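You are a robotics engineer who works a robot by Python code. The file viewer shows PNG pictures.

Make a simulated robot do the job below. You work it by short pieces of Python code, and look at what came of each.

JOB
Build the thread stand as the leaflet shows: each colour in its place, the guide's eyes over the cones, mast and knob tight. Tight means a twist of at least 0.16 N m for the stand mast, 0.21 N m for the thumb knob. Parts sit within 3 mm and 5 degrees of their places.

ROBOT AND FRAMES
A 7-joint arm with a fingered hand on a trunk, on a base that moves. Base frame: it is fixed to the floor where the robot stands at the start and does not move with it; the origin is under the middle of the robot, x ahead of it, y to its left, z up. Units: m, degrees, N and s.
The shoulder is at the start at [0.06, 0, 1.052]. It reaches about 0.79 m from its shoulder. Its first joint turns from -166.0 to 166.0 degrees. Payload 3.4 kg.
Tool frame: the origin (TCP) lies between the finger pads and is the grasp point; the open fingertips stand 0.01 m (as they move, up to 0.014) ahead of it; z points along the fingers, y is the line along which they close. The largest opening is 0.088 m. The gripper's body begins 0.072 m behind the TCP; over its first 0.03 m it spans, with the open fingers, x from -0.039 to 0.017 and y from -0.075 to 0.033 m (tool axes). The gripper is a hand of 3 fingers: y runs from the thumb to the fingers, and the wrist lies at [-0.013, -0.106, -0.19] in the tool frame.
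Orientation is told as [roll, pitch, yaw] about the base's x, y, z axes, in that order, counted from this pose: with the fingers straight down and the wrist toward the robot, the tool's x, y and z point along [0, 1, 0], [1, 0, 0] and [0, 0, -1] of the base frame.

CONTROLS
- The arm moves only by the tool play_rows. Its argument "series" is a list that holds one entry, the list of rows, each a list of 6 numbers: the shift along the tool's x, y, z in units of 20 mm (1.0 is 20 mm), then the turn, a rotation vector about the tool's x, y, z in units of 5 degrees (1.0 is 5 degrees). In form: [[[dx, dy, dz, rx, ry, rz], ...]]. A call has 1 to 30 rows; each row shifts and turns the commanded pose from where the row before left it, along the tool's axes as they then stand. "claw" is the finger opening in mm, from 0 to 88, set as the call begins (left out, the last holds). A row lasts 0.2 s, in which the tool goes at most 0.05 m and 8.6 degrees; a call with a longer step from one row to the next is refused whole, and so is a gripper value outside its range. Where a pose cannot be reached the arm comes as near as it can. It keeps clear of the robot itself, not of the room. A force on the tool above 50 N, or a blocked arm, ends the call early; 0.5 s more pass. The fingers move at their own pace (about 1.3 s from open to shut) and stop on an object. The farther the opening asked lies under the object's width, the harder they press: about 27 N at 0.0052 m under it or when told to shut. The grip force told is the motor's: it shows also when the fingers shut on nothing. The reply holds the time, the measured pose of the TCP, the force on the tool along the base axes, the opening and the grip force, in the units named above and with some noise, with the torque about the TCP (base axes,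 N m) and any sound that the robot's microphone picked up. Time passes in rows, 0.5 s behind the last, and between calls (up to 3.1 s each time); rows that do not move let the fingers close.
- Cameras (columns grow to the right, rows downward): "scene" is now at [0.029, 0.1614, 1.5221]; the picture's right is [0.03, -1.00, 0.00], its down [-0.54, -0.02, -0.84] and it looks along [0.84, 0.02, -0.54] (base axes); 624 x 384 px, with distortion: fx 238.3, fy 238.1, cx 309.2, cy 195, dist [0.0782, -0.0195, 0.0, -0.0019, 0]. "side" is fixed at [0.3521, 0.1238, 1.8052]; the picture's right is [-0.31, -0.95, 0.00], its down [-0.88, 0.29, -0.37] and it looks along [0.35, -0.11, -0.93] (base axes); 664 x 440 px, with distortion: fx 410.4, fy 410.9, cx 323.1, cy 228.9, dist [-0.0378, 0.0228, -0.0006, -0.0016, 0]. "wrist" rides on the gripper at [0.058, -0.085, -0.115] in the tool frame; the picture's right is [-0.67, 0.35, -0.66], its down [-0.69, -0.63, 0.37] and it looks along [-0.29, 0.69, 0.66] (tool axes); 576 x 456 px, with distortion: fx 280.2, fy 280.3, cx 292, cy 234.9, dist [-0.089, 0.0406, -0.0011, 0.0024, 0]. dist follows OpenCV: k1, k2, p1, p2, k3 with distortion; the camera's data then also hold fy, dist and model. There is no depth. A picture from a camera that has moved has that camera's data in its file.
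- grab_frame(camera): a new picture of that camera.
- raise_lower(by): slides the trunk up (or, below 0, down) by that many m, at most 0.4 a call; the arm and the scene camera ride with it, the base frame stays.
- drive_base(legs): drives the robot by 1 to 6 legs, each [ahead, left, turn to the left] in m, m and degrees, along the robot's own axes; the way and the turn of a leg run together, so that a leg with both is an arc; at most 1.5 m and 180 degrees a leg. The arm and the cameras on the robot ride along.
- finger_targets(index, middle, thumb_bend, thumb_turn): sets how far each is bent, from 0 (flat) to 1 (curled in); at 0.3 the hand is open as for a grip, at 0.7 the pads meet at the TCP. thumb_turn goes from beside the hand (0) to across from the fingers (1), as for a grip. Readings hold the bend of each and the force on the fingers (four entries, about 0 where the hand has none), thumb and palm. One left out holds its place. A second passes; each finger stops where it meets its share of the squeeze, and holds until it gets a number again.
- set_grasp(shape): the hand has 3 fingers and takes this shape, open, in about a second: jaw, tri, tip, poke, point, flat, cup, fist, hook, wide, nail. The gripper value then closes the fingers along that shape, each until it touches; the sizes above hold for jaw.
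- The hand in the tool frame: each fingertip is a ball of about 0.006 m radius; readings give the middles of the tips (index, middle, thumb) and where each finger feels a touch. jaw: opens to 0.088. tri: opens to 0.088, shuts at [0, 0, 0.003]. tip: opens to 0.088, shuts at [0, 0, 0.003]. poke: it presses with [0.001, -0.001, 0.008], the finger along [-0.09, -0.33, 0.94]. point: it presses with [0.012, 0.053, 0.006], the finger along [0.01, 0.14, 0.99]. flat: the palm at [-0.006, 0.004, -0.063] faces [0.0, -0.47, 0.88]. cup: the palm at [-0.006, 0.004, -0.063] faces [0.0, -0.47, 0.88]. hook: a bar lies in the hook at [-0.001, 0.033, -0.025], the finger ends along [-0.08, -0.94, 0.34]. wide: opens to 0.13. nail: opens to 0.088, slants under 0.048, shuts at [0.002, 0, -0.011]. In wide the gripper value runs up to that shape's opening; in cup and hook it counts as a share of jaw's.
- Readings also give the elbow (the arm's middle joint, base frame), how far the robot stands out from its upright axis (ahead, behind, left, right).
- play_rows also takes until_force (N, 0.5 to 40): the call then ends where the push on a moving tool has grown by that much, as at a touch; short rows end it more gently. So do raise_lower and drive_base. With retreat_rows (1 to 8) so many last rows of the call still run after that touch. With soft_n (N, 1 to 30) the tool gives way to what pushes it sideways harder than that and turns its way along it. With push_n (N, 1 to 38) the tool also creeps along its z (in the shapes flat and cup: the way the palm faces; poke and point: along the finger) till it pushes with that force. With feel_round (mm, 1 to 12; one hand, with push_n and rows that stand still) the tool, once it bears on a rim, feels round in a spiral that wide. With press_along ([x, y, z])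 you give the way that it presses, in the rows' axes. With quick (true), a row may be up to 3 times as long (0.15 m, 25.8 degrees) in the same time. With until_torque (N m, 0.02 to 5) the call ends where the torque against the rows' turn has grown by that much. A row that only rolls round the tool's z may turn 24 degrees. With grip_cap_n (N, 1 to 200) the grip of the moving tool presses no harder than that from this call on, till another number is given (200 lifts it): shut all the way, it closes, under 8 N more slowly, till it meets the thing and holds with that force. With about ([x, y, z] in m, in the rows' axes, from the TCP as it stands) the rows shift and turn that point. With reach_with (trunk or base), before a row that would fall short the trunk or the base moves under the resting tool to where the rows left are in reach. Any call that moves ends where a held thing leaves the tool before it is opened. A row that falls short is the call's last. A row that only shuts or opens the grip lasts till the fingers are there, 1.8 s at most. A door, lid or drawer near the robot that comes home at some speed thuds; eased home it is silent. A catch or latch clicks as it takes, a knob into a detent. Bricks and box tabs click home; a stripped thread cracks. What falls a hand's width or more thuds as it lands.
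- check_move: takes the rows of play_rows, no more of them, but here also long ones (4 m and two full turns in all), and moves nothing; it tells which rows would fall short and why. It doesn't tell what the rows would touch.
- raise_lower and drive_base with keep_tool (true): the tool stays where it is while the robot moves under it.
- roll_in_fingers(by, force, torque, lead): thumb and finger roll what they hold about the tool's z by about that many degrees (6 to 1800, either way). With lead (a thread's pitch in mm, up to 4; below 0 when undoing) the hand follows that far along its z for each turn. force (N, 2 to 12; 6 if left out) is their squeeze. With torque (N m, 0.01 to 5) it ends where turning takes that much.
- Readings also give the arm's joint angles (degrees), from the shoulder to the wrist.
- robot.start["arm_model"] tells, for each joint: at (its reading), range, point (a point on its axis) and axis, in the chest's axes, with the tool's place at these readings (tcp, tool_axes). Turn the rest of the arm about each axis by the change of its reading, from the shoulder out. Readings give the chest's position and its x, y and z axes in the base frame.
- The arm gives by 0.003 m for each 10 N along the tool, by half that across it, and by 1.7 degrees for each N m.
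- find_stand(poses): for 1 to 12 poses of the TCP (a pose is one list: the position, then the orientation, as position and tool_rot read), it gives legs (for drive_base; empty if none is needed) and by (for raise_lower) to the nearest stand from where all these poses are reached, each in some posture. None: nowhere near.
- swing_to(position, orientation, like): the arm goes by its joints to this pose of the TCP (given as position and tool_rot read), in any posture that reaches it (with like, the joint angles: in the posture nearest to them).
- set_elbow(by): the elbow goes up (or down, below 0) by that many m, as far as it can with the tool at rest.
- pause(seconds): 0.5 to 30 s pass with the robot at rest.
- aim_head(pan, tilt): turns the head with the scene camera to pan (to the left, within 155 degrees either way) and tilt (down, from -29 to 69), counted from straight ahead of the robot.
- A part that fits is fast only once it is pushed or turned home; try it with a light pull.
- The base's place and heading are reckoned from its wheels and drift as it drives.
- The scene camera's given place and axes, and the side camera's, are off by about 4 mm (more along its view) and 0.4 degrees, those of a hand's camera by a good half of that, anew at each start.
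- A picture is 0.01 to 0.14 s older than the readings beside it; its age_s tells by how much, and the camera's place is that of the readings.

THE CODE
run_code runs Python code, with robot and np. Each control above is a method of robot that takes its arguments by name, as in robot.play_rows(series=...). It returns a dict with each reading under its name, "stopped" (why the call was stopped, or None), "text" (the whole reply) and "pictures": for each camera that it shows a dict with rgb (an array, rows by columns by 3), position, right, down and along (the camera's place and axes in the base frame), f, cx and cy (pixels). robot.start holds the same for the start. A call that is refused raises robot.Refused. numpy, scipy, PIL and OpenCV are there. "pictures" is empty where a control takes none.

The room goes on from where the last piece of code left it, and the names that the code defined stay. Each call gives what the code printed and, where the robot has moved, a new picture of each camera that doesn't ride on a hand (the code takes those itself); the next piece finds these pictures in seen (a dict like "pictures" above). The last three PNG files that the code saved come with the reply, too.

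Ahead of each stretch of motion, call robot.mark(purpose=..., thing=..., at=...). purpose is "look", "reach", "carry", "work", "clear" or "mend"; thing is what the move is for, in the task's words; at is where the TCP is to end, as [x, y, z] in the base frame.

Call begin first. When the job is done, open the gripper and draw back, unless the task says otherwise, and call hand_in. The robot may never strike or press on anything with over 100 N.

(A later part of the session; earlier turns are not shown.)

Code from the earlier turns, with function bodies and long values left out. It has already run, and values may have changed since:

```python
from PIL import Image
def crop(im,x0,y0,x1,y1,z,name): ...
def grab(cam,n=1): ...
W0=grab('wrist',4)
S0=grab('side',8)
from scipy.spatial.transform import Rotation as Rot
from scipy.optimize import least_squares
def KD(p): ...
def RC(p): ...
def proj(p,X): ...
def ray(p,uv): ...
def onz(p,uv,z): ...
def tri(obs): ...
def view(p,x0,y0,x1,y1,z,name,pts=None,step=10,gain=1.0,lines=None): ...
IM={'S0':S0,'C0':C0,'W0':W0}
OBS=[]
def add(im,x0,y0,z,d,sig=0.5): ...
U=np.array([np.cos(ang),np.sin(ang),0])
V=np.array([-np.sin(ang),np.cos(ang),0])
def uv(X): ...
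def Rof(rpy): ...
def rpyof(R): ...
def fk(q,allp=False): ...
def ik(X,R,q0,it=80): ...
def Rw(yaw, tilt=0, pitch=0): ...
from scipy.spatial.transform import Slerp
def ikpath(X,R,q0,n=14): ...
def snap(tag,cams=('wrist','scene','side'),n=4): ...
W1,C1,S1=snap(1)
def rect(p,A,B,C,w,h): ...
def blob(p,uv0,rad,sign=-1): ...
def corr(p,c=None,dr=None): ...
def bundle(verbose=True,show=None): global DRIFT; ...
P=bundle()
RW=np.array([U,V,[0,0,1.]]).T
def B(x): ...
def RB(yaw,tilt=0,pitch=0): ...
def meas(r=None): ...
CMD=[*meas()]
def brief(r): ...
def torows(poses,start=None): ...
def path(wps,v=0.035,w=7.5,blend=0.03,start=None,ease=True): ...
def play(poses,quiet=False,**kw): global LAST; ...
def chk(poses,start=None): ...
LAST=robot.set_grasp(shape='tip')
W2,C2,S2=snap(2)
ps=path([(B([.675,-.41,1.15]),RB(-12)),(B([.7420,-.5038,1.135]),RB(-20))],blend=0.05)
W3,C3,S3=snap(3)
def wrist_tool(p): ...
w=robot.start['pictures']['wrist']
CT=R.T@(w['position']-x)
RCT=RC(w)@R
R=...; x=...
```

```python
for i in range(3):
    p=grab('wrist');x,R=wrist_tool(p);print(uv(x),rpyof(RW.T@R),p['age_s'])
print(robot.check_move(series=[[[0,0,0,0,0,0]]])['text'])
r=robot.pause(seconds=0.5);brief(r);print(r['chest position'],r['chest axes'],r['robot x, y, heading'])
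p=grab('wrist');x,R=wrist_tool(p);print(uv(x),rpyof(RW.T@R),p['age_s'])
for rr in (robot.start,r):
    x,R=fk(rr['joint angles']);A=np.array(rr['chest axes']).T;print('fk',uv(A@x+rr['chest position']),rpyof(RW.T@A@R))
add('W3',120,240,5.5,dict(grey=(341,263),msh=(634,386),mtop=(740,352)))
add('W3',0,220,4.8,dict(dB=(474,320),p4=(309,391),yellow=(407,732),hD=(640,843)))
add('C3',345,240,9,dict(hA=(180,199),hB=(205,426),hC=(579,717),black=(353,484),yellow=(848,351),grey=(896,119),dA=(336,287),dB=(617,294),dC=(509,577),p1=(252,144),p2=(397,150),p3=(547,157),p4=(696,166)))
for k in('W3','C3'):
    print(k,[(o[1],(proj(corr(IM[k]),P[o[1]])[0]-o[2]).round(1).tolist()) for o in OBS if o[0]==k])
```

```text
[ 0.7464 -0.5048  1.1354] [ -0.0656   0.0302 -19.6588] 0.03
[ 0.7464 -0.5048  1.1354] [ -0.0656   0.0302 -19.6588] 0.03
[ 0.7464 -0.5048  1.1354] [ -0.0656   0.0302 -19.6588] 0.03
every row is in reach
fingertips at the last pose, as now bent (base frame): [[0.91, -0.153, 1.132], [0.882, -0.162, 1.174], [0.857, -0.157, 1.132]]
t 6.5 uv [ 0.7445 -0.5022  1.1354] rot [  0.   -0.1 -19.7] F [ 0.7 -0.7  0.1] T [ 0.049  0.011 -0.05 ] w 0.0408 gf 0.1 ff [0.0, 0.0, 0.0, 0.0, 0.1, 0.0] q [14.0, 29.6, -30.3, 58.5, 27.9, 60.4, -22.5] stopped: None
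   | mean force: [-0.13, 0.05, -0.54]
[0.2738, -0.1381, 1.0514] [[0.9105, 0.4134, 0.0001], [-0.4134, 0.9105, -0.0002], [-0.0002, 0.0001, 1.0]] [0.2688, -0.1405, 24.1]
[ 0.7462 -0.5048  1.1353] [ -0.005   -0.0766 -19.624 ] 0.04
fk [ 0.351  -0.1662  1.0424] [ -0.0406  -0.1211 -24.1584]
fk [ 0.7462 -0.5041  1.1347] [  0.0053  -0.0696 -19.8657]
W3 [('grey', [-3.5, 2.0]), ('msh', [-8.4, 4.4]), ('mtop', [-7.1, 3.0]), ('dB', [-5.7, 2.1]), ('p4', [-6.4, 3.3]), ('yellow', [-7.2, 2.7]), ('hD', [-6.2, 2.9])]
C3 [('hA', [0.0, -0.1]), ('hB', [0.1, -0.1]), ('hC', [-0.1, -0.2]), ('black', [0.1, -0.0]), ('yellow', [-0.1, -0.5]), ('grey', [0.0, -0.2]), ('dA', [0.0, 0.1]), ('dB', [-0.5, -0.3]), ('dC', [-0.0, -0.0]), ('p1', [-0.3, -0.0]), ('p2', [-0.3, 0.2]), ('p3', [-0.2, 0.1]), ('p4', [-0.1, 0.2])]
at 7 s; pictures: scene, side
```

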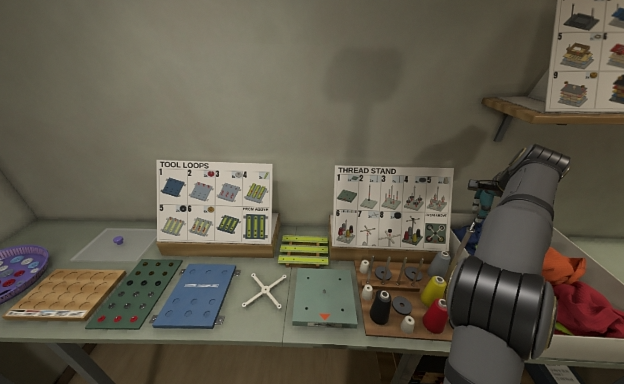

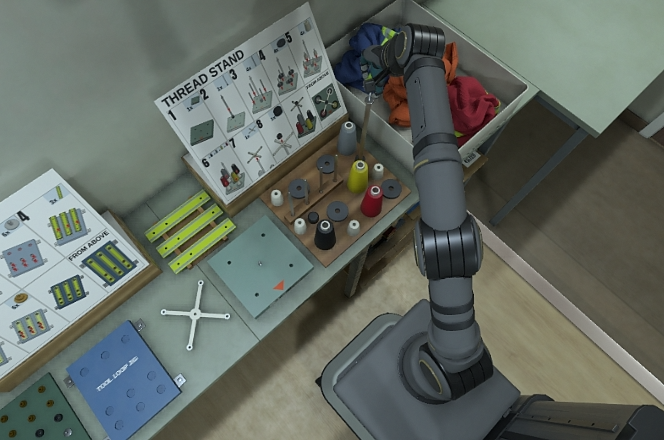

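```python
for k in IM: IM[k]['old']=(k in('S0','C0','W0')) or IM[k]['cam']=='side'
P=bundle()
def ttool(X,c=None):
    # project tool-frame points into wrist image
    p=dict(W3);p['position']=CT;p['right'],p['down'],p['along']=RCT;p['old']=False
    return proj(corr(p,c),X)
def circ(c,r,n=(0,0,1),k=48):
    n=np.array(n,float);n/=np.linalg.norm(n);a=np.cross(n,[1,0,0.01]);a/=np.linalg.norm(a);b=np.cross(n,a)
    t=np.linspace(0,2*np.pi,k+1)[:,None];return np.array(c)+r*(np.cos(t)*a+np.sin(t)*b)
def tipl(r,c=None): return [ttool(circ(t,0.006,np.array(t)-CT),c) for t in r['fingertips']]
view(W3,210,220,350,380,7,'a.png',lines=tipl(LAST),gain=1.3)
view(W1,200,190,360,420,5,'b.png',lines=tipl(robot.start),gain=1.3)
```

```text
rms 0.33889597054161574 drift [ 5.6658 -1.3531] -0.07878370267531322
side [ 0.4313  0.0298 -8.8135] [-0.1106  0.0213 -0.0455]
scene [ 0.383   1.046  -7.6743] [ 0.3032 -0.2232  0.5355]
wrist [-0.3115 -0.0706  2.9643] [-0.1137 -0.0954 -0.2067]
BL [ 0.7558 -0.0608  0.8271] S0(0.0,0.0) C0(0.2,0.1) W0(0.0,-0.2) W1(0.1,0.1) C1(-0.1,-0.0)
BR [ 0.7556 -0.1708  0.8272] S0(0.0,-0.1) C0(0.1,-0.0) W0(0.1,-0.1) W1(-0.0,0.1) C1(-0.1,0.0)
FL [ 0.6458 -0.0606  0.8269] S0(0.1,0.1) C0(-0.0,0.1) W0(0.1,-0.1) W1(0.1,-0.0) C1(0.0,0.0)
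FR [ 0.6459 -0.1707  0.8264] S0(-0.0,0.0) C0(0.1,-0.1) W0(-0.0,-0.2) W1(0.1,0.2) C1(-0.0,-0.0)
aF [ 0.6105 -0.1161  0.8278] S0(0.3,0.1) W0(-0.0,-0.2) W1(0.2,0.0) C1(-0.1,0.1)
aL [ 0.6308 -0.0982  0.8276] S0(-0.4,0.3) W0(0.4,-0.1) W1(0.1,0.1) C1(-0.2,0.1)
aR [ 0.6311 -0.134   0.8269] S0(-0.1,-0.5) W0(0.2,0.0) W1(-0.1,-0.1) C1(-0.2,0.1)
black [ 0.641  -0.2814  0.9194] S0(0.1,0.1) C0(0.1,0.3) W0(0.0,-0.3) W1(0.1,0.1) C3(0.1,-0.0)
cBL [ 0.7959 -0.0213  0.8282] S0(-0.2,-0.5) C0(0.1,-0.3) W0(0.0,-0.3) W1(-0.5,0.5) C1(0.3,-0.5)
cBR [ 0.7963 -0.2118  0.8271] S0(0.0,-0.6) C0(0.4,0.0) W0(0.1,-0.4) W1(-0.1,0.1) C1(-0.2,0.7)
cFL [ 0.6039 -0.0213  0.8288] S0(-0.1,-0.1) C0(0.2,-0.2) W0(0.0,-0.2) C1(-0.0,0.3)
cFR [ 0.6044 -0.2101  0.8293] S0(-0.1,-0.3) C0(0.2,-0.0) W0(0.2,0.0) W1(-0.2,-0.1) C1(0.1,0.2)
dA [ 0.7994 -0.3291  0.8182] S0(-0.3,0.1) C0(-0.0,0.0) W0(0.2,-0.1) W1(0.0,0.2) C3(0.1,0.1)
dB [ 0.8045 -0.4389  0.8182] S0(-0.0,-0.2) C0(0.0,0.1) W0(0.1,0.0) W3(-0.1,0.1) C3(-0.3,-0.3)
dC [ 0.6793 -0.3611  0.8179] S0(-0.0,0.1) C0(0.1,0.3) W0(0.1,-0.2) W1(0.1,0.1) C1(-0.1,-0.0) C3(0.0,0.0)
dD [ 0.6292 -0.5145  0.8186] S0(-0.1,0.1) C0(0.4,0.0) W1(-0.0,0.1)
g0 [0.7123 0.0797 0.8176] S0(-0.0,-0.2) C0(0.2,-0.1) W0(-0.1,-0.2) C1(0.0,0.1)
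gB [0.7656 0.0235 0.8181] S0(0.1,-0.2) C0(0.2,0.3) W0(-0.0,-0.2) C1(-0.2,-0.0)
gF [0.6572 0.1355 0.8183] S0(-0.0,-0.0) C0(0.1,-0.1) C1(-0.0,0.1)
gL [0.7672 0.1336 0.8194] S0(-0.0,0.0) C0(0.1,-0.1) C1(-0.0,0.1)
gR [0.6558 0.0255 0.8178] S0(-0.0,-0.1) C0(0.1,0.1) W0(0.0,-0.2) C1(0.1,0.2)
grey [ 0.8063 -0.517   0.9195] S0(-0.0,0.2) C0(0.1,0.1) W0(-0.0,-0.5) W3(0.0,0.2) C3(-0.0,-0.2)
hA [ 0.8139 -0.2656  0.8492] S0(-0.1,0.1) C0(0.3,0.1) W0(-0.2,-0.5) W1(0.1,0.3) C1(0.1,-0.0) C3(0.1,-0.0)
hB [ 0.7102 -0.2573  0.8498] S0(-0.1,0.2) C0(0.2,0.0) W0(0.0,-0.1) W1(0.1,0.1) C3(0.1,-0.1)
hC [ 0.6136 -0.3567  0.8486] S0(-0.0,0.1) C0(0.1,0.1) W0(0.1,-0.1) C1(-0.0,-0.1) C3(-0.0,-0.2)
hD [ 0.6885 -0.5209  0.8492] S0(0.2,-0.1) C0(0.3,0.2) W1(0.0,0.2) W3(-0.3,-0.1)
msh [ 0.7474 -0.5114  1.0763] S0(-0.1,-0.4) C0(0.0,-0.4) W0(0.1,0.1) W3(-0.3,0.1)
mtop [ 0.7449 -0.5083  1.1055] S0(0.5,0.2) C0(0.4,-0.1) W0(-0.1,-0.5) W3(-0.2,-0.0)
p1 [ 0.7482 -0.2651  0.9525] S0(-0.2,-0.3) C0(0.1,0.0) W0(0.4,-0.7) W1(-0.3,0.8) C1(-0.2,-0.2) C3(-0.3,-0.0)
p2 [ 0.7461 -0.314   0.954 ] S0(-0.1,-0.2) C0(0.0,0.5) W0(0.3,-0.2) C3(-0.2,0.2)
p3 [ 0.7467 -0.3651  0.9538] S0(-0.3,-0.1) C0(0.3,0.3) W0(0.2,-0.2) C3(-0.1,0.1)
p4 [ 0.7474 -0.4153  0.9519] S0(-0.2,-0.0) C0(0.1,0.2) W0(0.1,-0.6) W3(-0.0,0.2) C3(-0.2,0.1)
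red [ 0.6251 -0.4326  0.9221] S0(0.0,0.1) C0(0.3,-0.0) W1(-0.0,0.1)
tBL [ 0.8556 -0.2349  0.8093] S0(0.3,-0.5) W0(0.1,-0.4) W1(-0.3,0.2) C1(-0.4,0.0)
tFL [ 0.5875 -0.2353  0.8058] S0(0.1,0.1) C0(-0.3,0.5) W0(0.1,-0.5) W1(0.1,0.2) C1(0.1,0.1)
yellow [ 0.7004 -0.4557  0.921 ] S0(0.1,0.0) C0(0.2,0.1) W0(0.1,0.1) W3(-0.3,-0.2) C3(0.2,-0.3)
at 7 s; pictures: a.png, b.png
```

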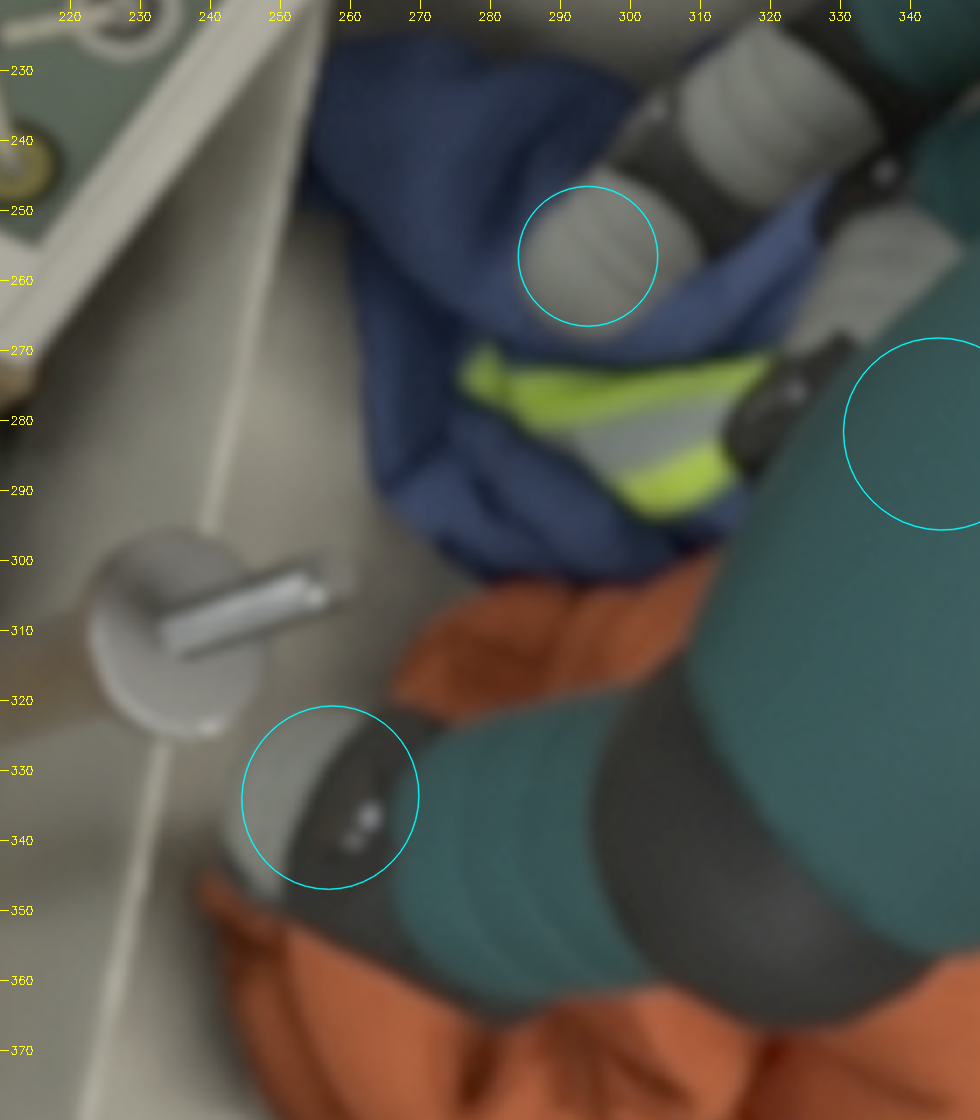

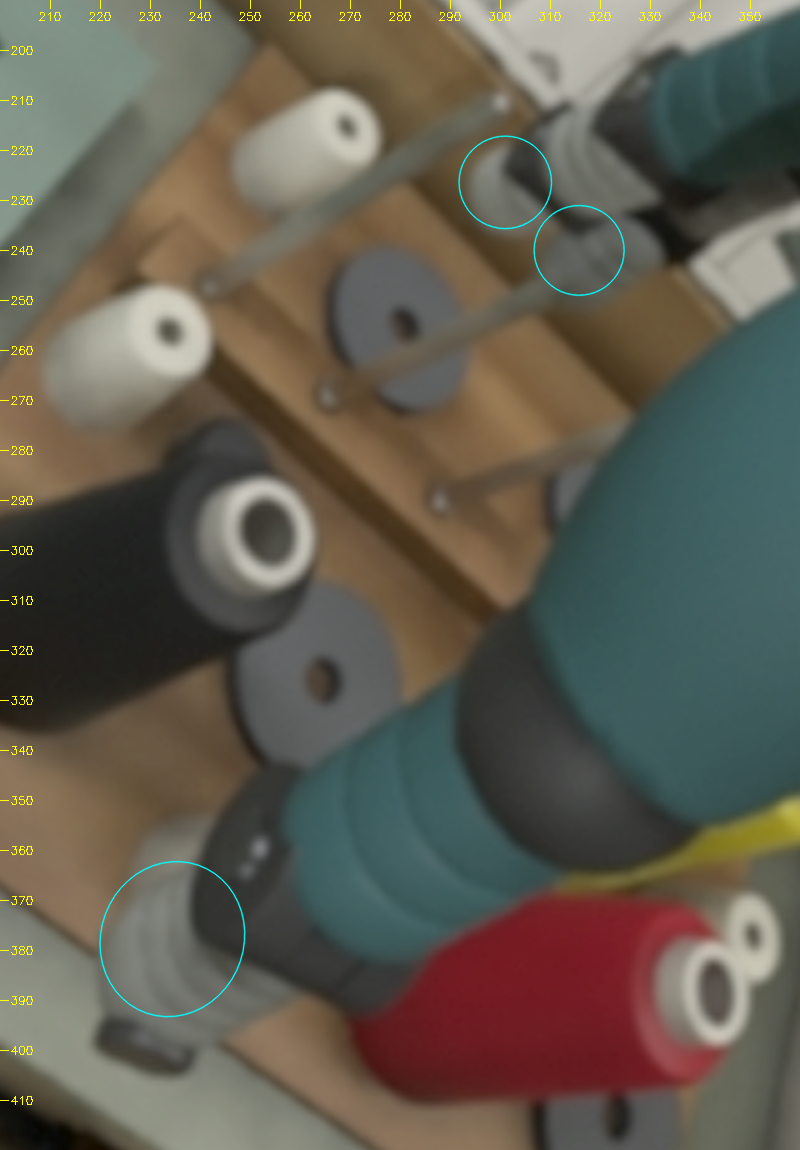

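```python
add('W3',210,220,7,dict(mtop=(318,588),msh=(178,634)))
for i,o in enumerate(OBS):
    if o[1]=='mtop': OBS[i]=(o[0],o[1],o[2],1.0)
P=bundle(show=['mtop','msh','BL','FR'])
def cyl(p,c,r,z0,z1,r1=None):
    q=corr(p);r1=r if r1 is None else r1
    L=[proj(q,circ(B([c[0],c[1],z0]),r)),proj(q,circ(B([c[0],c[1],z1]),r1))]
    d=B([c[0],c[1],0])-q['position'];n=np.array([-d[1],d[0],0]);n/=np.linalg.norm(n)
    for s in(1,-1): L.append(proj(q,np.linspace(B([c[0],c[1],z0])+s*r*n,B([c[0],c[1],z1])+s*r1*n,12)))
    return L
m=uv(P['msh'])
def mastl(p,m,zb=0.807): return cyl(p,m,.013,zb,zb+.018)+cyl(p,m,.005,zb+.018,m[2]-.003)+cyl(p,m,.010,m[2]-.003,m[2])+cyl(p,m,.003,m[2],m[2]+.03)
a=view(W3,115,280,275,365,7,None,lines=mastl(W3,m),gain=1.3);b=view(W3,115,280,275,365,7,None,gain=1.3)
Image.fromarray(np.vstack([a,b])).save('a.png')
a=view(S0,345,80,390,175,10,None,lines=mastl(S0,m),gain=1.3);b=view(C1,450,200,495,295,10,None,lines=mastl(C1,m),gain=1.3);c=view(C1,450,200,495,295,10,None,gain=1.3)
Image.fromarray(np.hstack([a,b,c])).save('b.png')
view(W0,360,110,475,190,9,'c.png',lines=mastl(W0,m),gain=1.3)
```

```text
rms 0.3329362948922809 drift [ 5.5616 -1.2677] -0.09140507408283119
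side [ 0.0989 -0.2139 -8.9727] [-0.1047  0.0029 -0.0291]
scene [ 0.4068  1.0382 -7.7323] [ 0.2977 -0.2251  0.5352]
wrist [-0.3181  0.0667  2.8783] [-0.1291 -0.1087 -0.2196]
BL [ 0.7558 -0.0608  0.8273] S0(0.0,0.0) C0(0.1,0.0) W0(0.0,-0.2) W1(0.1,0.1) C1(-0.1,-0.0)
FR [ 0.6459 -0.1707  0.8265] S0(-0.0,0.1) C0(0.1,-0.1) W0(-0.0,-0.2) W1(0.1,0.1) C1(-0.0,-0.0)
msh [ 0.747  -0.5115  1.0766] S0(0.0,-0.3) C0(0.1,-0.4) W0(0.1,0.1) W3(-0.3,0.0)
mtop [ 0.7449 -0.5088  1.1056] S0(0.7,0.1) C0(0.4,-0.1) W0(-0.1,-0.4) W3(-0.2,-0.1)
at 7 s; pictures: a.png, b.png, c.png
```

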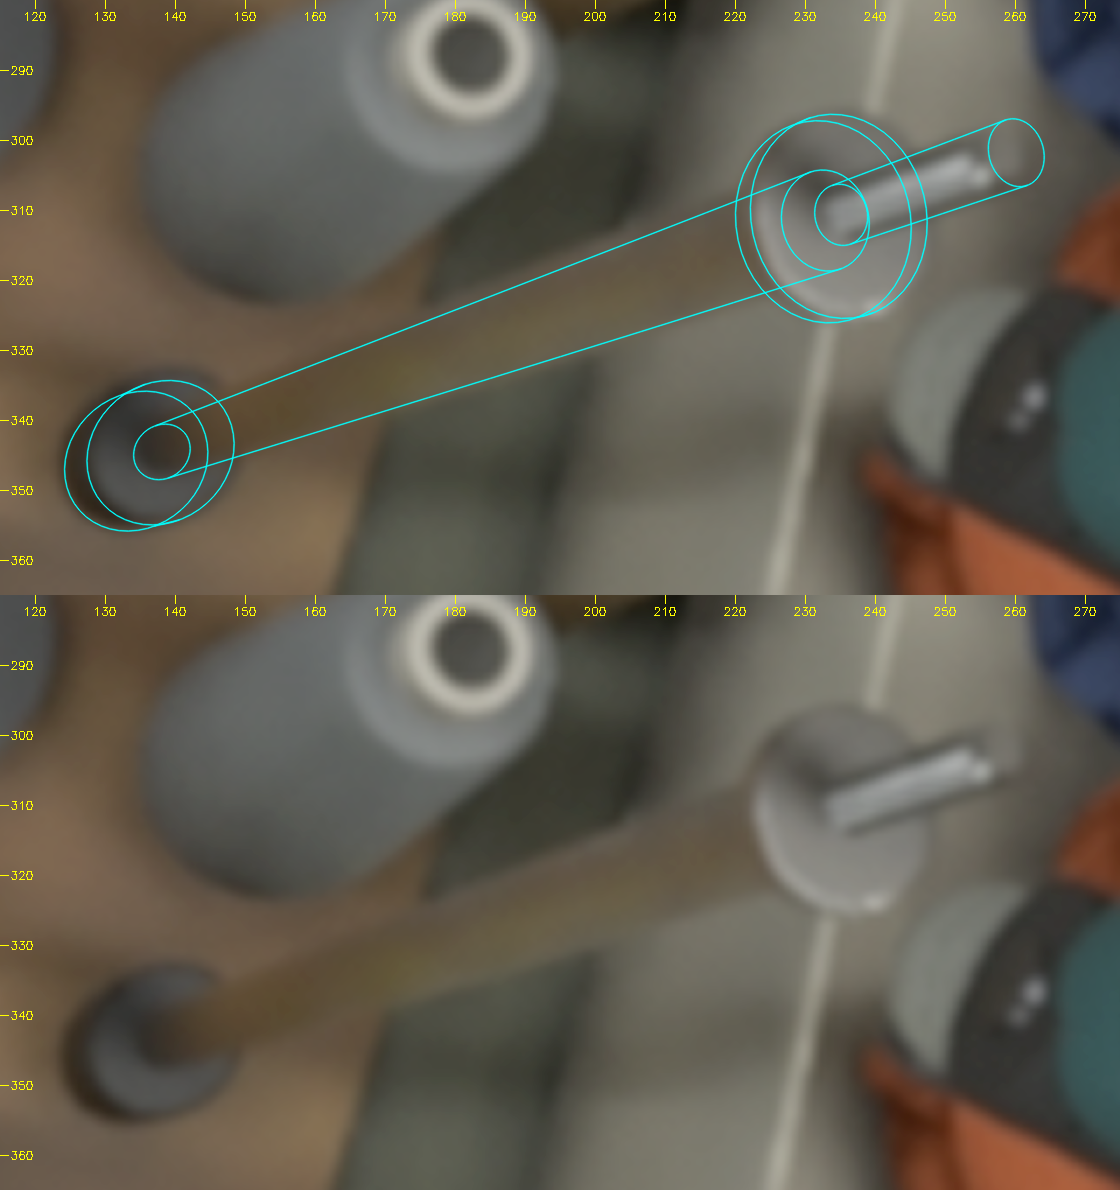

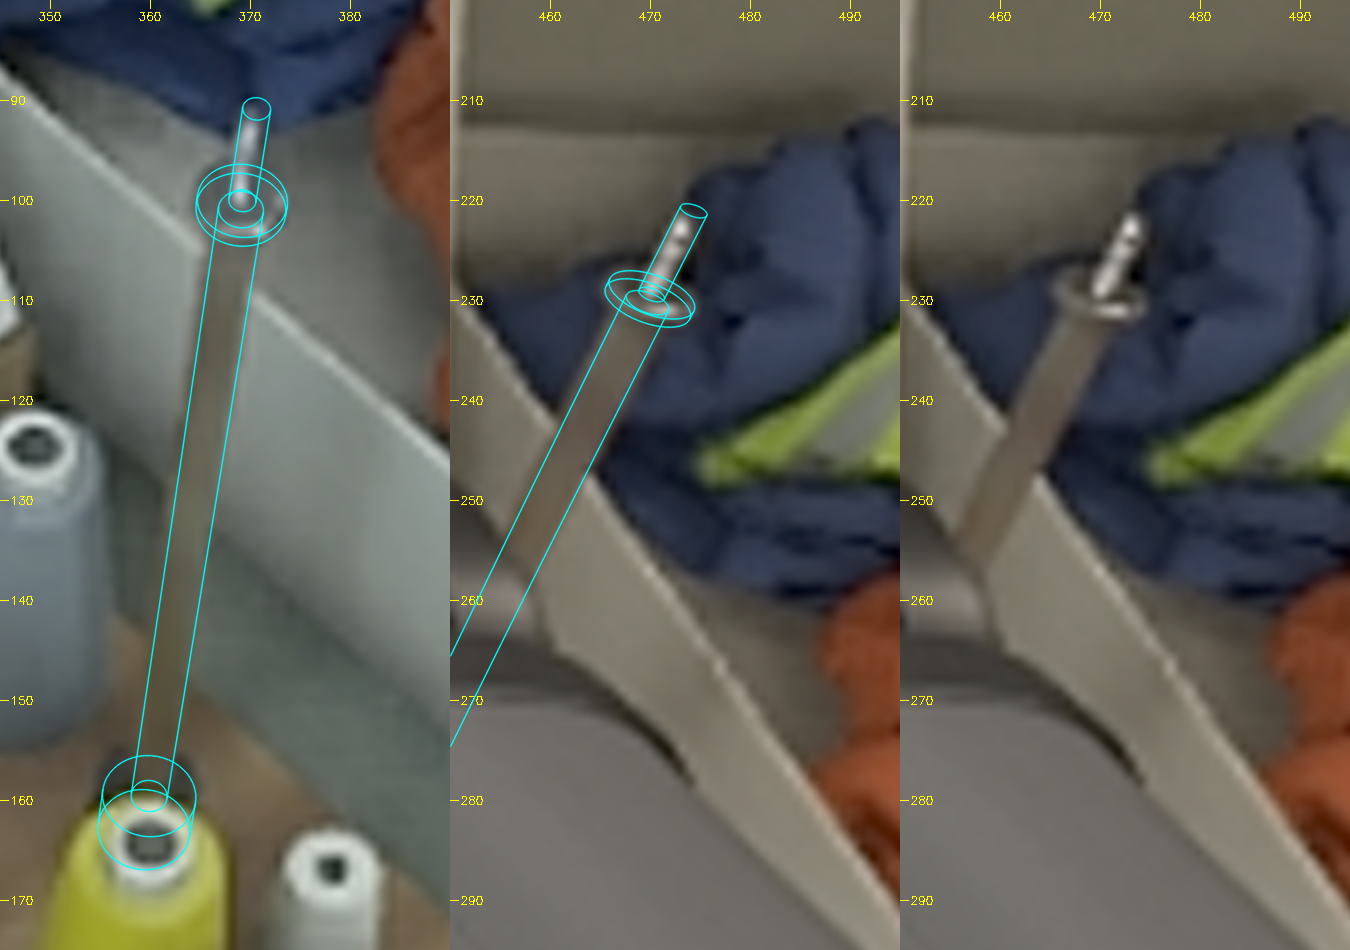

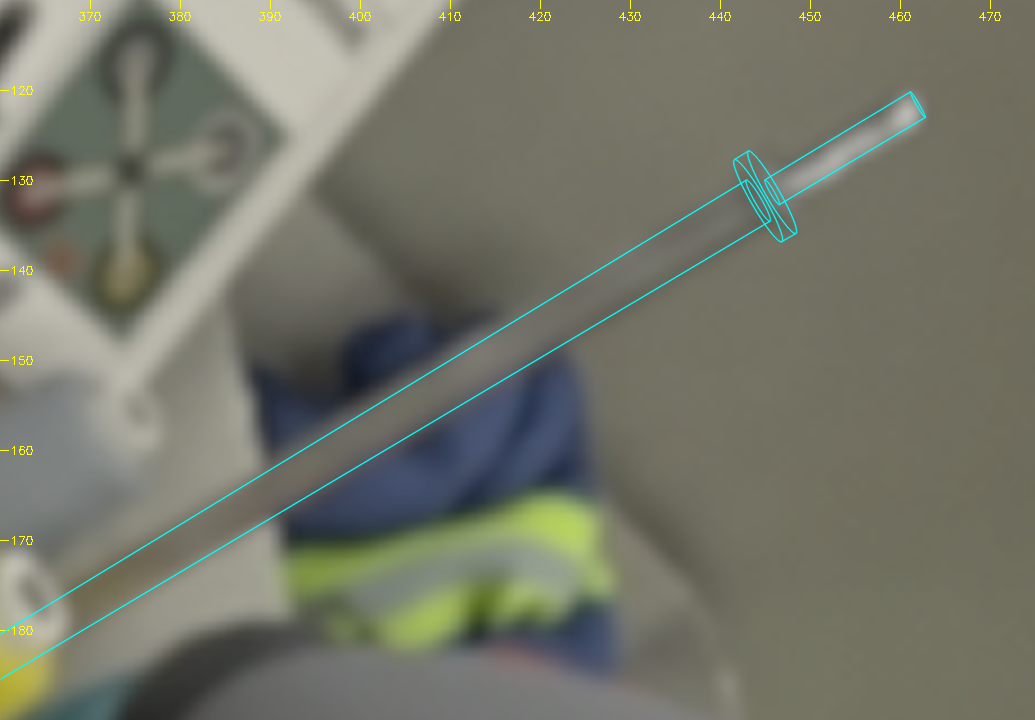

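```python
def tcam():
    p=dict(W3);p['position']=CT;p['right'],p['down'],p['along']=RCT;p['old']=False
    return corr(p)
def onx(uv_,x):
    q=tcam();d=ray(q,uv_);return q['position']+d*(x-q['position'][0])/d[0]
for n,px,x in [('mid DIP pin',(323.5,276),0.0),('mid PIP pin',(336.5,244.5),0.0),('mid DIP low edge',(313.5,281),-0.007),('idx DIP pin',(304,235.5),0.007),('thumb IP pin',(262.5,336.5),0.008),('idx pad mid',(294,258),0),('idx mid phal',(320,236),0)]:
    print(n,onx(px,x))
view(W3,270,170,420,320,7,'a.png',gain=1.6)
view(W2,270,170,420,320,7,'b.png',gain=1.6)
```

```text
mid DIP pin [ 0.     -0.0035 -0.0323]
mid PIP pin [ 0.      0.0174 -0.0335]
mid DIP low edge [-0.007   0.0053 -0.0159]
idx DIP pin [ 0.007   0.0302 -0.0108]
thumb IP pin [ 0.008  -0.0379 -0.0196]
idx pad mid [0.     0.024  0.0018]
idx mid phal [ 0.      0.0345 -0.0157]
at 7 s; pictures: a.png, b.png
```

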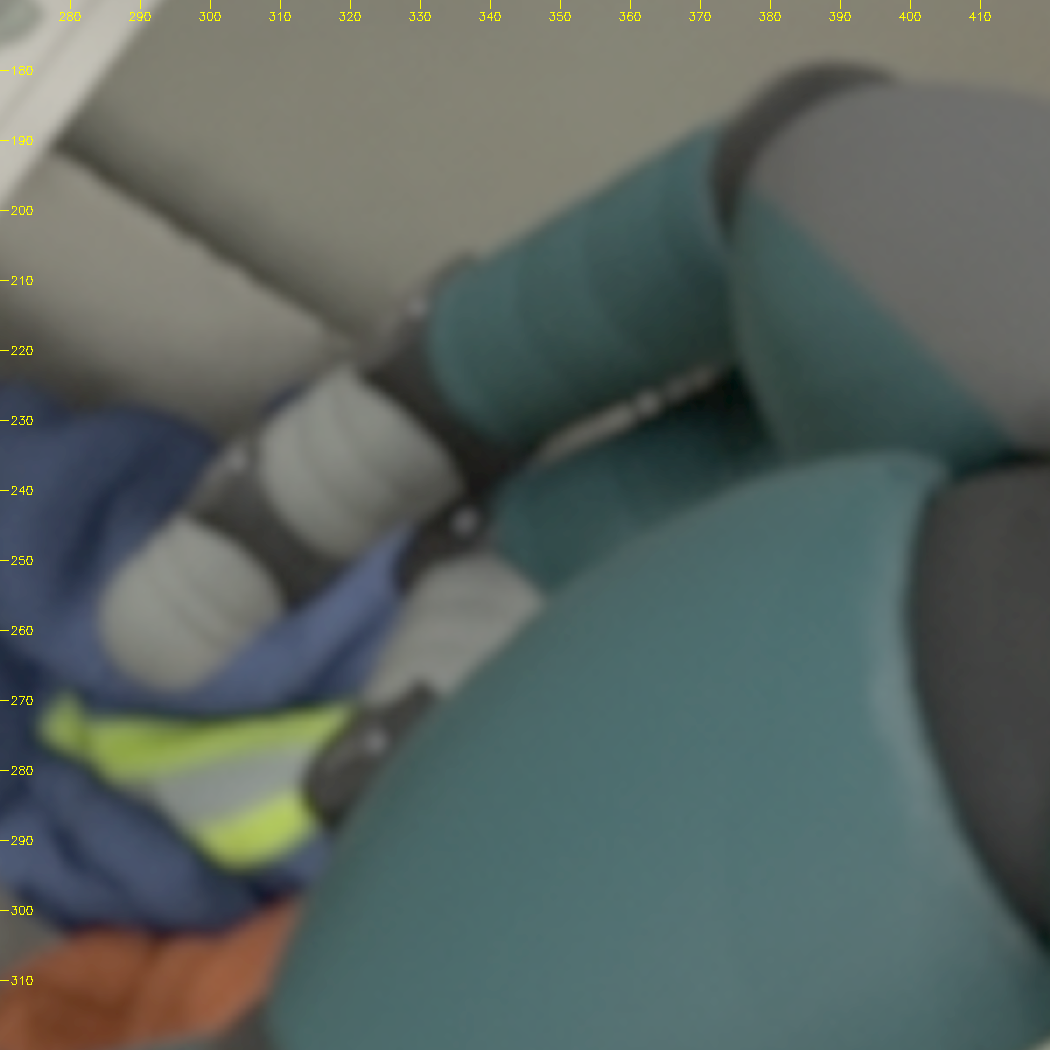

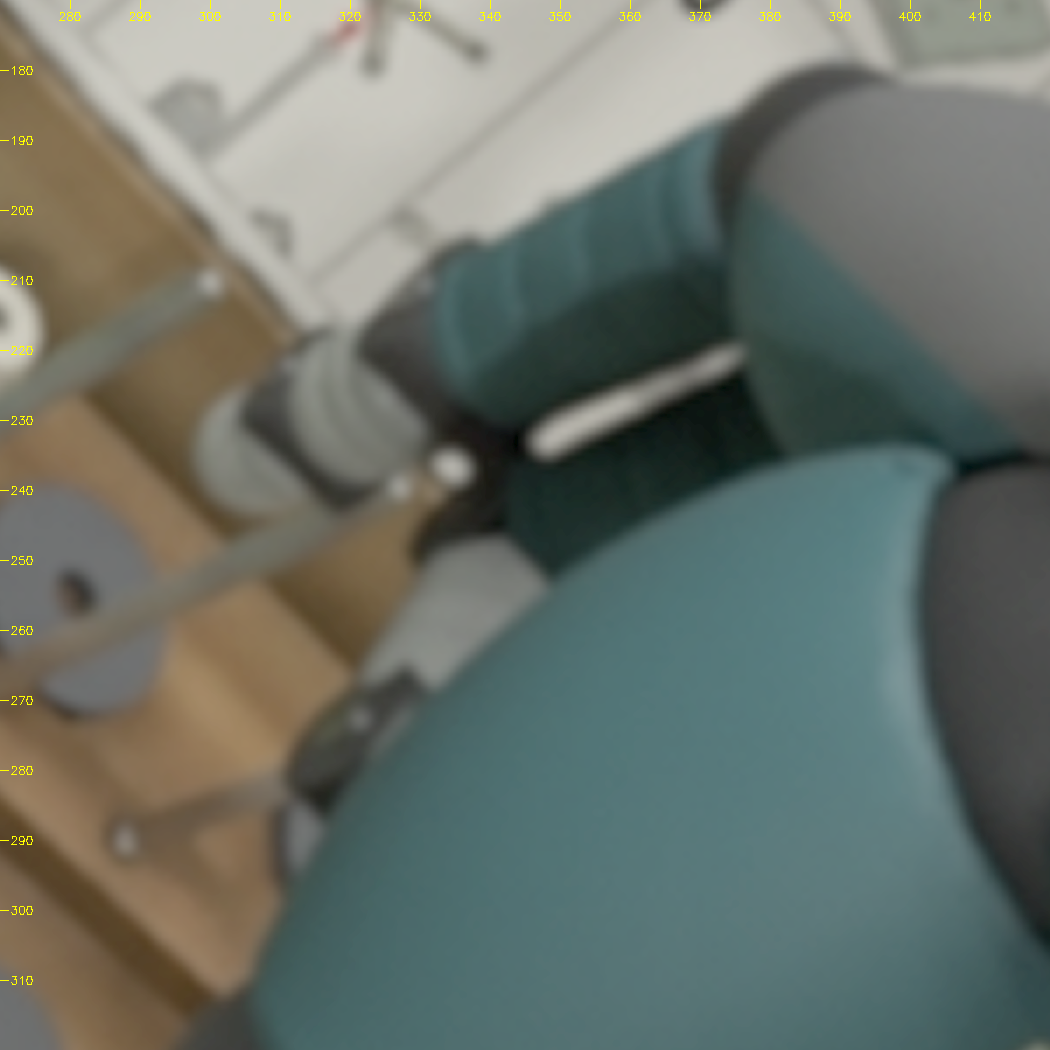

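```python
def now():
    p=grab('wrist');return wrist_tool(p)
def play(poses,quiet=False,**kw):
    global LAST
    rows=torows(poses)
    r=robot.play_rows(series=[rows],**kw);LAST=r
    CMD[:]=now()
    if not quiet: brief(r);print('   cam-pose',uv(CMD[0]),rpyof(RW.T@CMD[1]).round(2),'aim',uv(poses[-1][0]))
    return r
CMD[:]=now()
MAST=np.array([.7470,-.5113])
ps=path([(B([*MAST,1.118]),RB(-19.6)),(B([*MAST,1.092]),RB(-19.6))],v=0.015,blend=0.01)
play(ps,claw=22)
W4,=snap(4,('wrist',))
a=view(W4,215,235,345,355,6,None,lines=mastl(W4,[*MAST,1.0766])+tipl(LAST),gain=1.3);b=view(W4,215,235,345,355,6,None,gain=1.3)
Image.fromarray(np.hstack([a,b])).save('a.png');print(LAST['fingertips'])
```

```text
t 8.0 uv [ 0.7445 -0.511   1.0906] rot [  0.   -0.1 -19.7] F [-0.7  0.2  0.2] T [0.026 0.01  0.03 ] w 0.019 gf 0.0 ff [0.0, 0.1, 0.1, 0.1, 0.0, 0.1] q [14.0, 28.9, -28.9, 67.6, 29.1, 52.4, -26.3] stopped: None
   | joints allow a turn about the tool's z of: [80.0, -40.0]
   cam-pose [ 0.7439 -0.5102  1.0887] [ -0.01  -0.01 -19.88] aim [ 0.747  -0.5113  1.092 ]
[[0.0003, 0.017, 0.0046], [-0.0069, -0.0032, -0.0386], [-0.0001, -0.0173, 0.0027]]
at 8 s; pictures: scene, side, a.png
```

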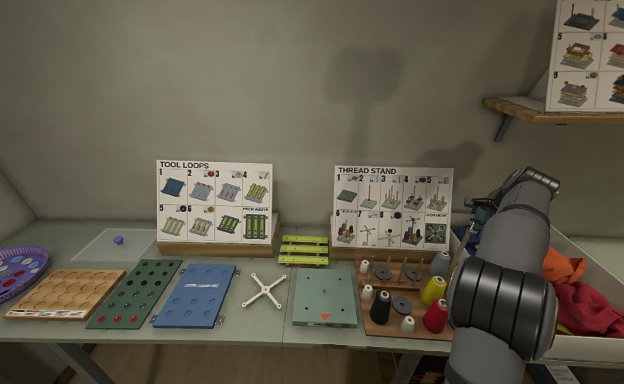

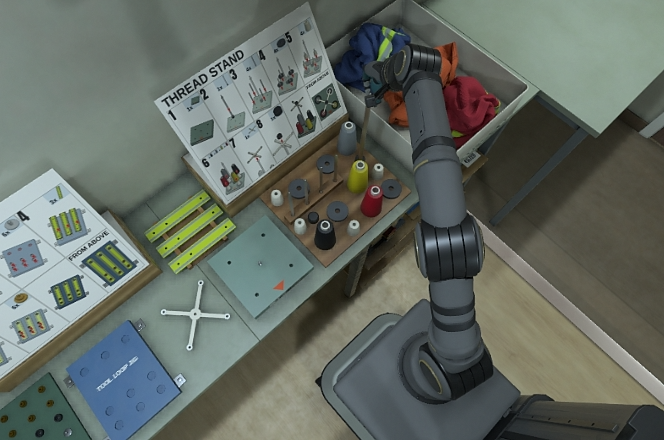

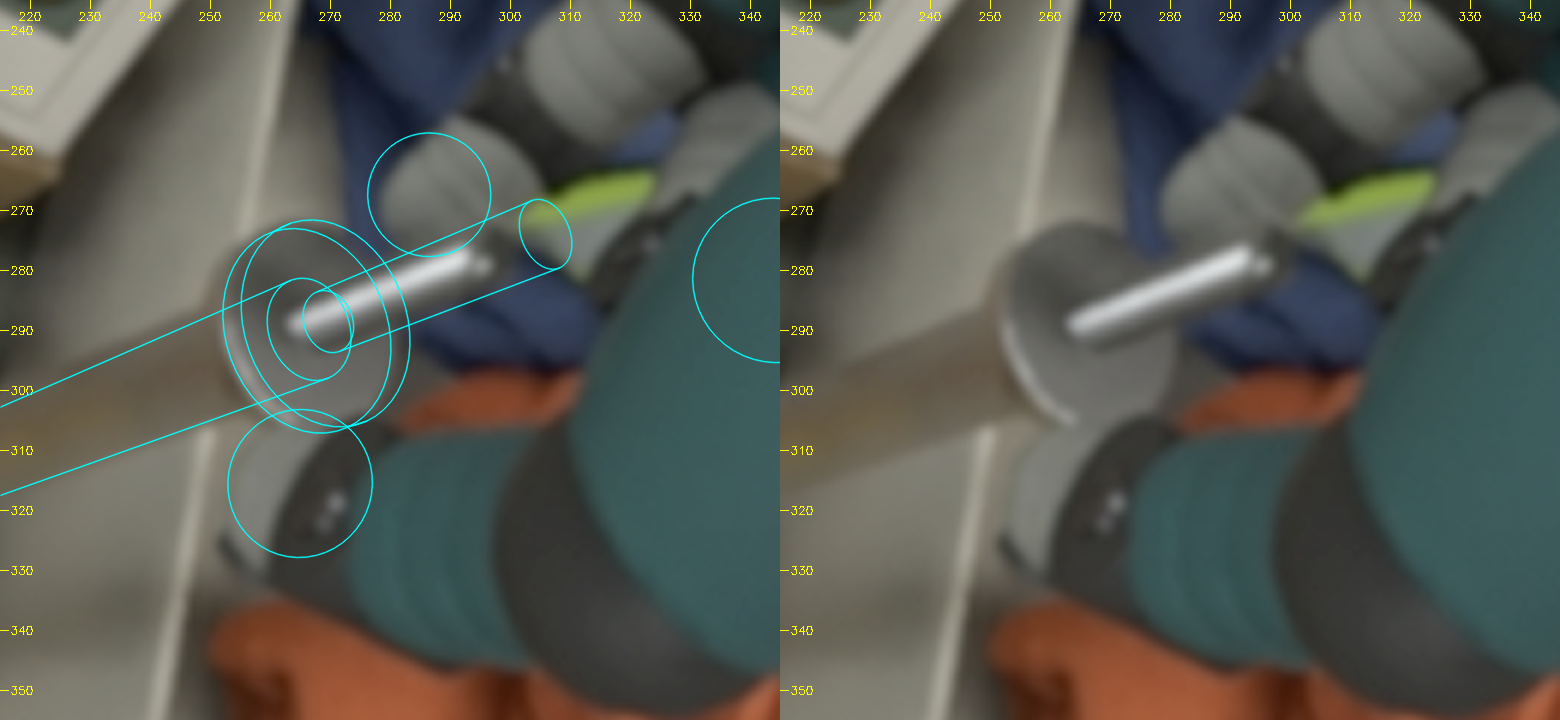

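```python
def fkb(rr):
    x,R=fk(rr['joint angles']);A=np.array(rr['chest axes']).T;return A@x+rr['chest position'],A@R
x,R=fkb(LAST);print('fk',uv(x),rpyof(RW.T@R),LAST['chest position'],LAST['chest axes'])
print(robot.check_move(series=[[[0,0,0,0,0,0]]])['text'])
q=corr(W4);names=['grey','dB','p4','yellow','hD','dA','msh','dD']
view(W4,0,150,330,456,3.6,'a.png',pts=proj(q,[P[n] for n in names]),gain=1.3)
```

```text
fk [ 0.745  -0.5109  1.0906] [  0.0297  -0.1107 -19.7945] [0.2738, -0.1381, 1.0514] [[0.9105, 0.4134, 0.0001], [-0.4134, 0.9105, -0.0001], [-0.0002, 0.0001, 1.0]]
every row is in reach
fingertips at the last pose, as now bent (base frame): [[0.904, -0.159, 1.087], [0.885, -0.167, 1.13], [0.87, -0.162, 1.088]]
at 8 s; pictures: scene, side, a.png
```

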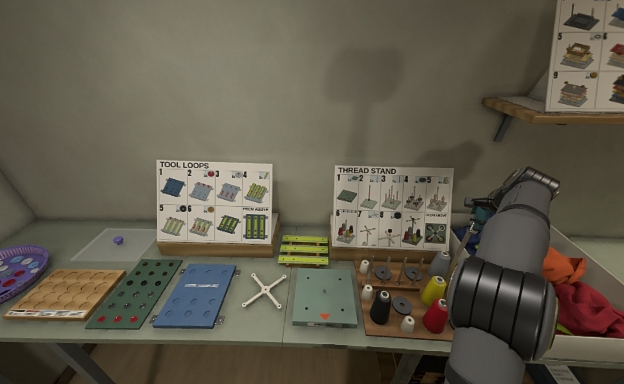

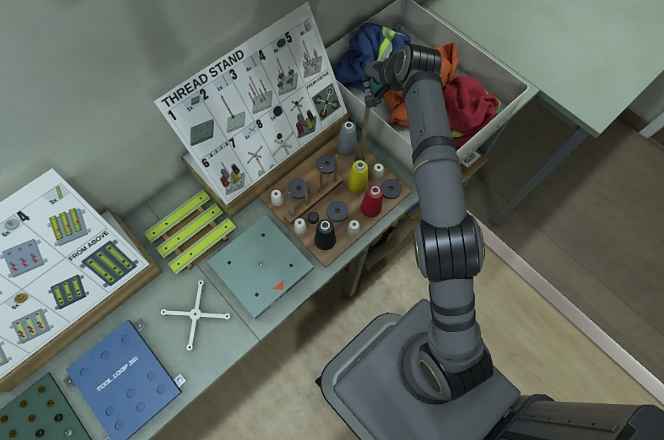

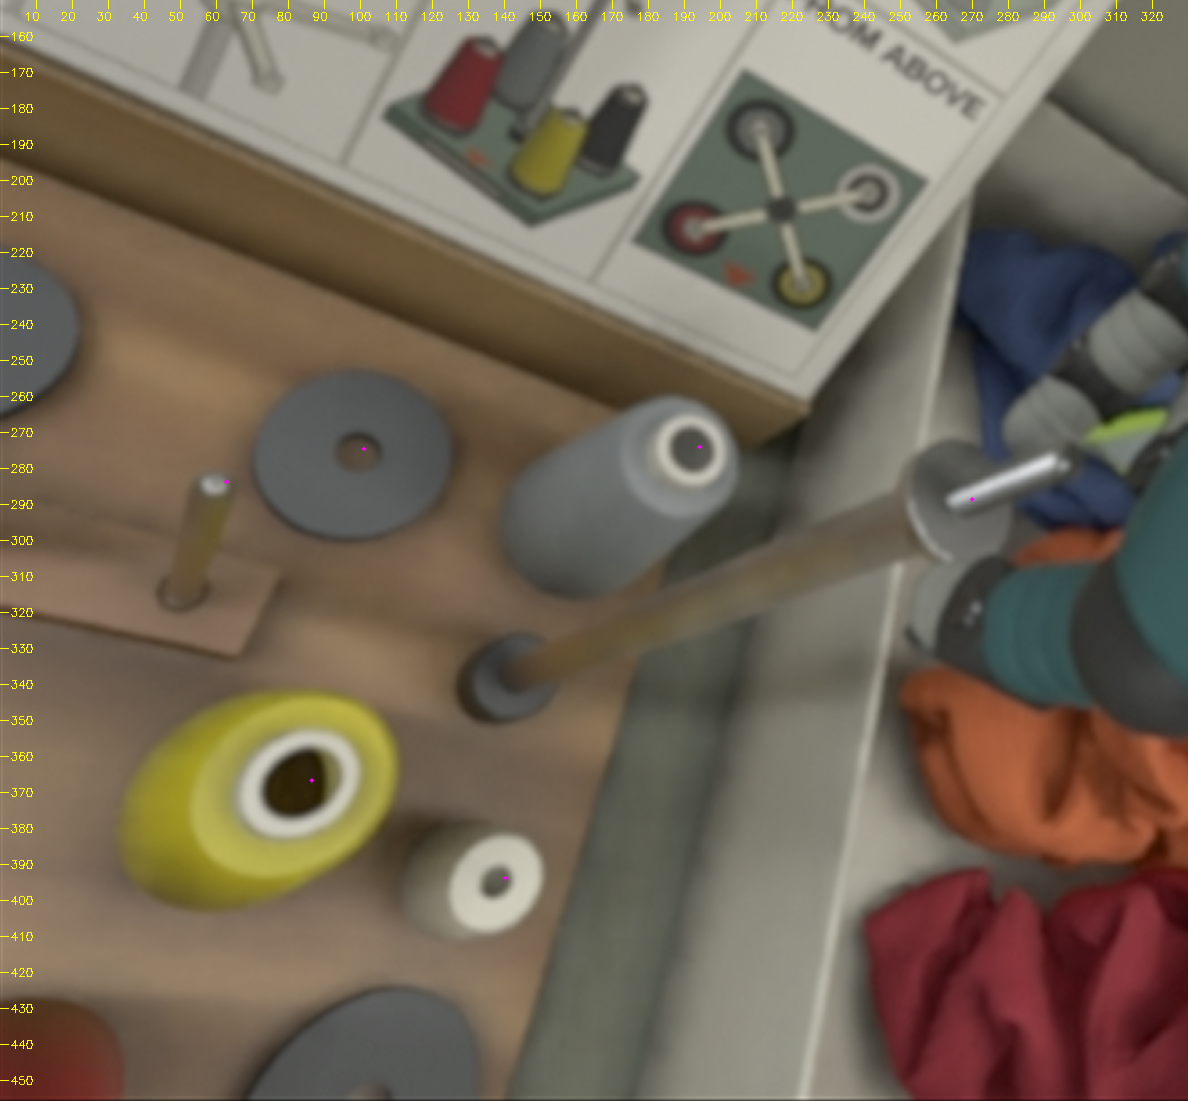

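```python
add('W4',0,150,3.6,dict(grey=(691,450),dB=(357,452),p4=(215,484),yellow=(299,783),hD=(496,882)))
add('W4',215,235,6,dict(msh=(1093-780,322)))
def pnp(k,sp=0.003,sr=0.3,names=None):
    p=IM[k];ob=[o for o in OBS if o[0]==k and o[1] in P and (names is None or o[1] in names)]
    def mk(e):
        q=corr(p);q['position']=q['position']+B(e[:3]);R=RC(q)@Rot.from_rotvec(B(e[3:])).as_matrix().T;q['right'],q['down'],q['along']=R;return q
    def f(e): return np.r_[((proj(mk(e),[P[o[1]] for o in ob])-[o[2] for o in ob])/np.array([o[3] for o in ob])[:,None]).ravel(),e[:3]/sp,e[3:]/np.radians(sr)]
    s=least_squares(f,np.zeros(6),x_scale=0.001);print(k,'shift mm',s.x[:3]*1000,'rot',np.degrees(s.x[3:]),'res',s.fun[:-6].round(1))
    x,R=wrist_tool(p);D=Rot.from_rotvec(B(s.x[3:])).as_matrix()
    x2=p['position']+B(s.x[:3])+D@(x-p['position']);print('  tool',uv(x2),rpyof(RW.T@D@R))
    return mk(s.x),x2,D@R
for sr in(0.02,0.15,0.5): pnp('W4',sr=sr)
pnp('W3',sr=0.1);pnp('W1',sr=0.1);
```

```text
W4 shift mm [ 0.9903 -1.6799  0.3955] rot [-0.0001 -0.0087  0.0013] res [ 0.9 -1.2 -0.3 -1.3 -0.8 -0.3  0.6  0.4  0.8 -0.6 -0.5  1.5]
  tool [ 0.7449 -0.5119  1.0891] [ -0.0118  -0.0216 -19.8757]
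W4 shift mm [ 0.1107 -1.4877  0.4708] rot [-0.0368 -0.185   0.0584] res [ 0.7 -0.7 -0.5 -0.6 -0.4 -0.3  0.6  0.4  0.5 -0.  -0.5  0.6]
  tool [ 0.7444 -0.5117  1.0895] [  0.0135  -0.1998 -19.8186]
W4 shift mm [-0.4724 -1.2705  0.5359] rot [-0.0889 -0.292   0.1305] res [ 0.5 -0.4 -0.7 -0.3 -0.  -0.5  0.6  0.4  0.1  0.4 -0.4  0.3]
  tool [ 0.7442 -0.5116  1.0897] [  0.0007  -0.3182 -19.7465]
W3 shift mm [ 0.055   0.0144 -0.3473] rot [ 0.006   0.0088 -0.0071] res [ 0.4  0.2 -0.1  0.2  0.1  0.3 -0.3 -0.3 -0.2 -0.2  0.1 -0.1 -0.  -0.1]
  tool [ 0.7464 -0.5047  1.1351] [ -0.0629   0.0405 -19.6659]
W1 shift mm [ 0.057  -0.2123  0.0002] rot [ 0.0283  0.0132 -0.0202] res [ 0.1 -0.   0.1 -0.5  0.1  0.5 -0.4 -0.3  0.   0.1  0.1 -0.1 -0.2 -0.1  0.1  0.2 -0.3  0.1 -0.6  0.4 -0.2 -0.  -0.2 -0.2  0.2  0.4  0.2 -0.1 -0.7  1.2  0.1
  0.1  0.3 -0.1  0.1 -0.2  0.1 -0.2  0.3  0.1  0.1 -0.2]
  tool [ 0.5809 -0.243   1.0412] [-0.0549 -0.1172  0.388 ]
at 8 s; pictures: none, as the robot has not moved
```

```python
def rows(rs,quiet=False,**kw):
    global LAST
    r=robot.play_rows(series=[[[float(a) for a in x] for x in rs]],**kw);LAST=r
    CMD[:]=fused(r)
    if not quiet: brief(r);report()
    return r
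def fused(r=None):
    r=r or LAST
    S=[meas(r),now(),fkb(r)]
    return np.mean([s[0] for s in S],0),Rot.from_matrix([s[1] for s in S]).mean().as_matrix()
def report():
    for n,(x,R) in (('cam',now()),('fk',fkb(LAST)),('fused',CMD)): print('   ',n,uv(x),rpyof(RW.T@R).round(2),end='')
    print()
def play(poses,quiet=False,**kw):
    r=rows(torows(poses),quiet,**kw)
    if not quiet: print('    aim',uv(poses[-1][0]))
    return r
rows([[.06,.115,-.11,0,0,0]])
rows([[0]*6],claw=0)
print(LAST['fingertips'])
W5,=snap(5,('wrist',))
view(W5,115,235,345,365,5,'a.png',lines=tipl(LAST),gain=1.3)
```

```text
t 8.8 uv [ 0.7464 -0.5086  1.0948] rot [  0.   -0.1 -19.7] F [ 0.1  0.4 -0.9] T [0.022 0.001 0.02 ] w 0.0208 gf 0.1 ff [0.0, 0.1, 0.1, 0.0, 0.0, 0.1] q [13.9, 29.3, -29.0, 66.5, 28.9, 53.1, -25.7] stopped: None
   | joints allow a turn about the tool's z of: [80.0, -40.0]
    cam [ 0.7468 -0.5091  1.0932] [ -0.02  -0.04 -19.63]    fk [ 0.747  -0.5098  1.0934] [ -0.    -0.03 -19.81]    fused [ 0.7467 -0.5092  1.0938] [ -0.01  -0.06 -19.72]
t 11.2 uv [ 0.7464 -0.5087  1.0949] rot [  0.   -0.1 -19.7] F [-0.   0.7 -1. ] T [ 0.009 -0.004  0.01 ] w 0.0003 gf 27.1 ff [0.0, 0.0, 0.0, 0.0, 0.1, 0.1] q [13.9, 29.3, -29.0, 66.4, 28.9, 53.1, -25.7] stopped: None
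   | mean force: [0.15, 0.16, 0.08]
   | joints allow a turn about the tool's z of: [70.0, -40.0]
    cam [ 0.7468 -0.5092  1.0933] [ -0.    -0.04 -19.64]    fk [ 0.7473 -0.5098  1.0941] [ -0.04  -0.12 -19.78]    fused [ 0.7469 -0.5092  1.0941] [ -0.01  -0.09 -19.71]
[[0.0049, -0.0175, -0.0062], [-0.008, 0.0013, -0.0459], [-0.0033, 0.012, -0.0058]]
at 11 s; pictures: scene, side, a.png
```

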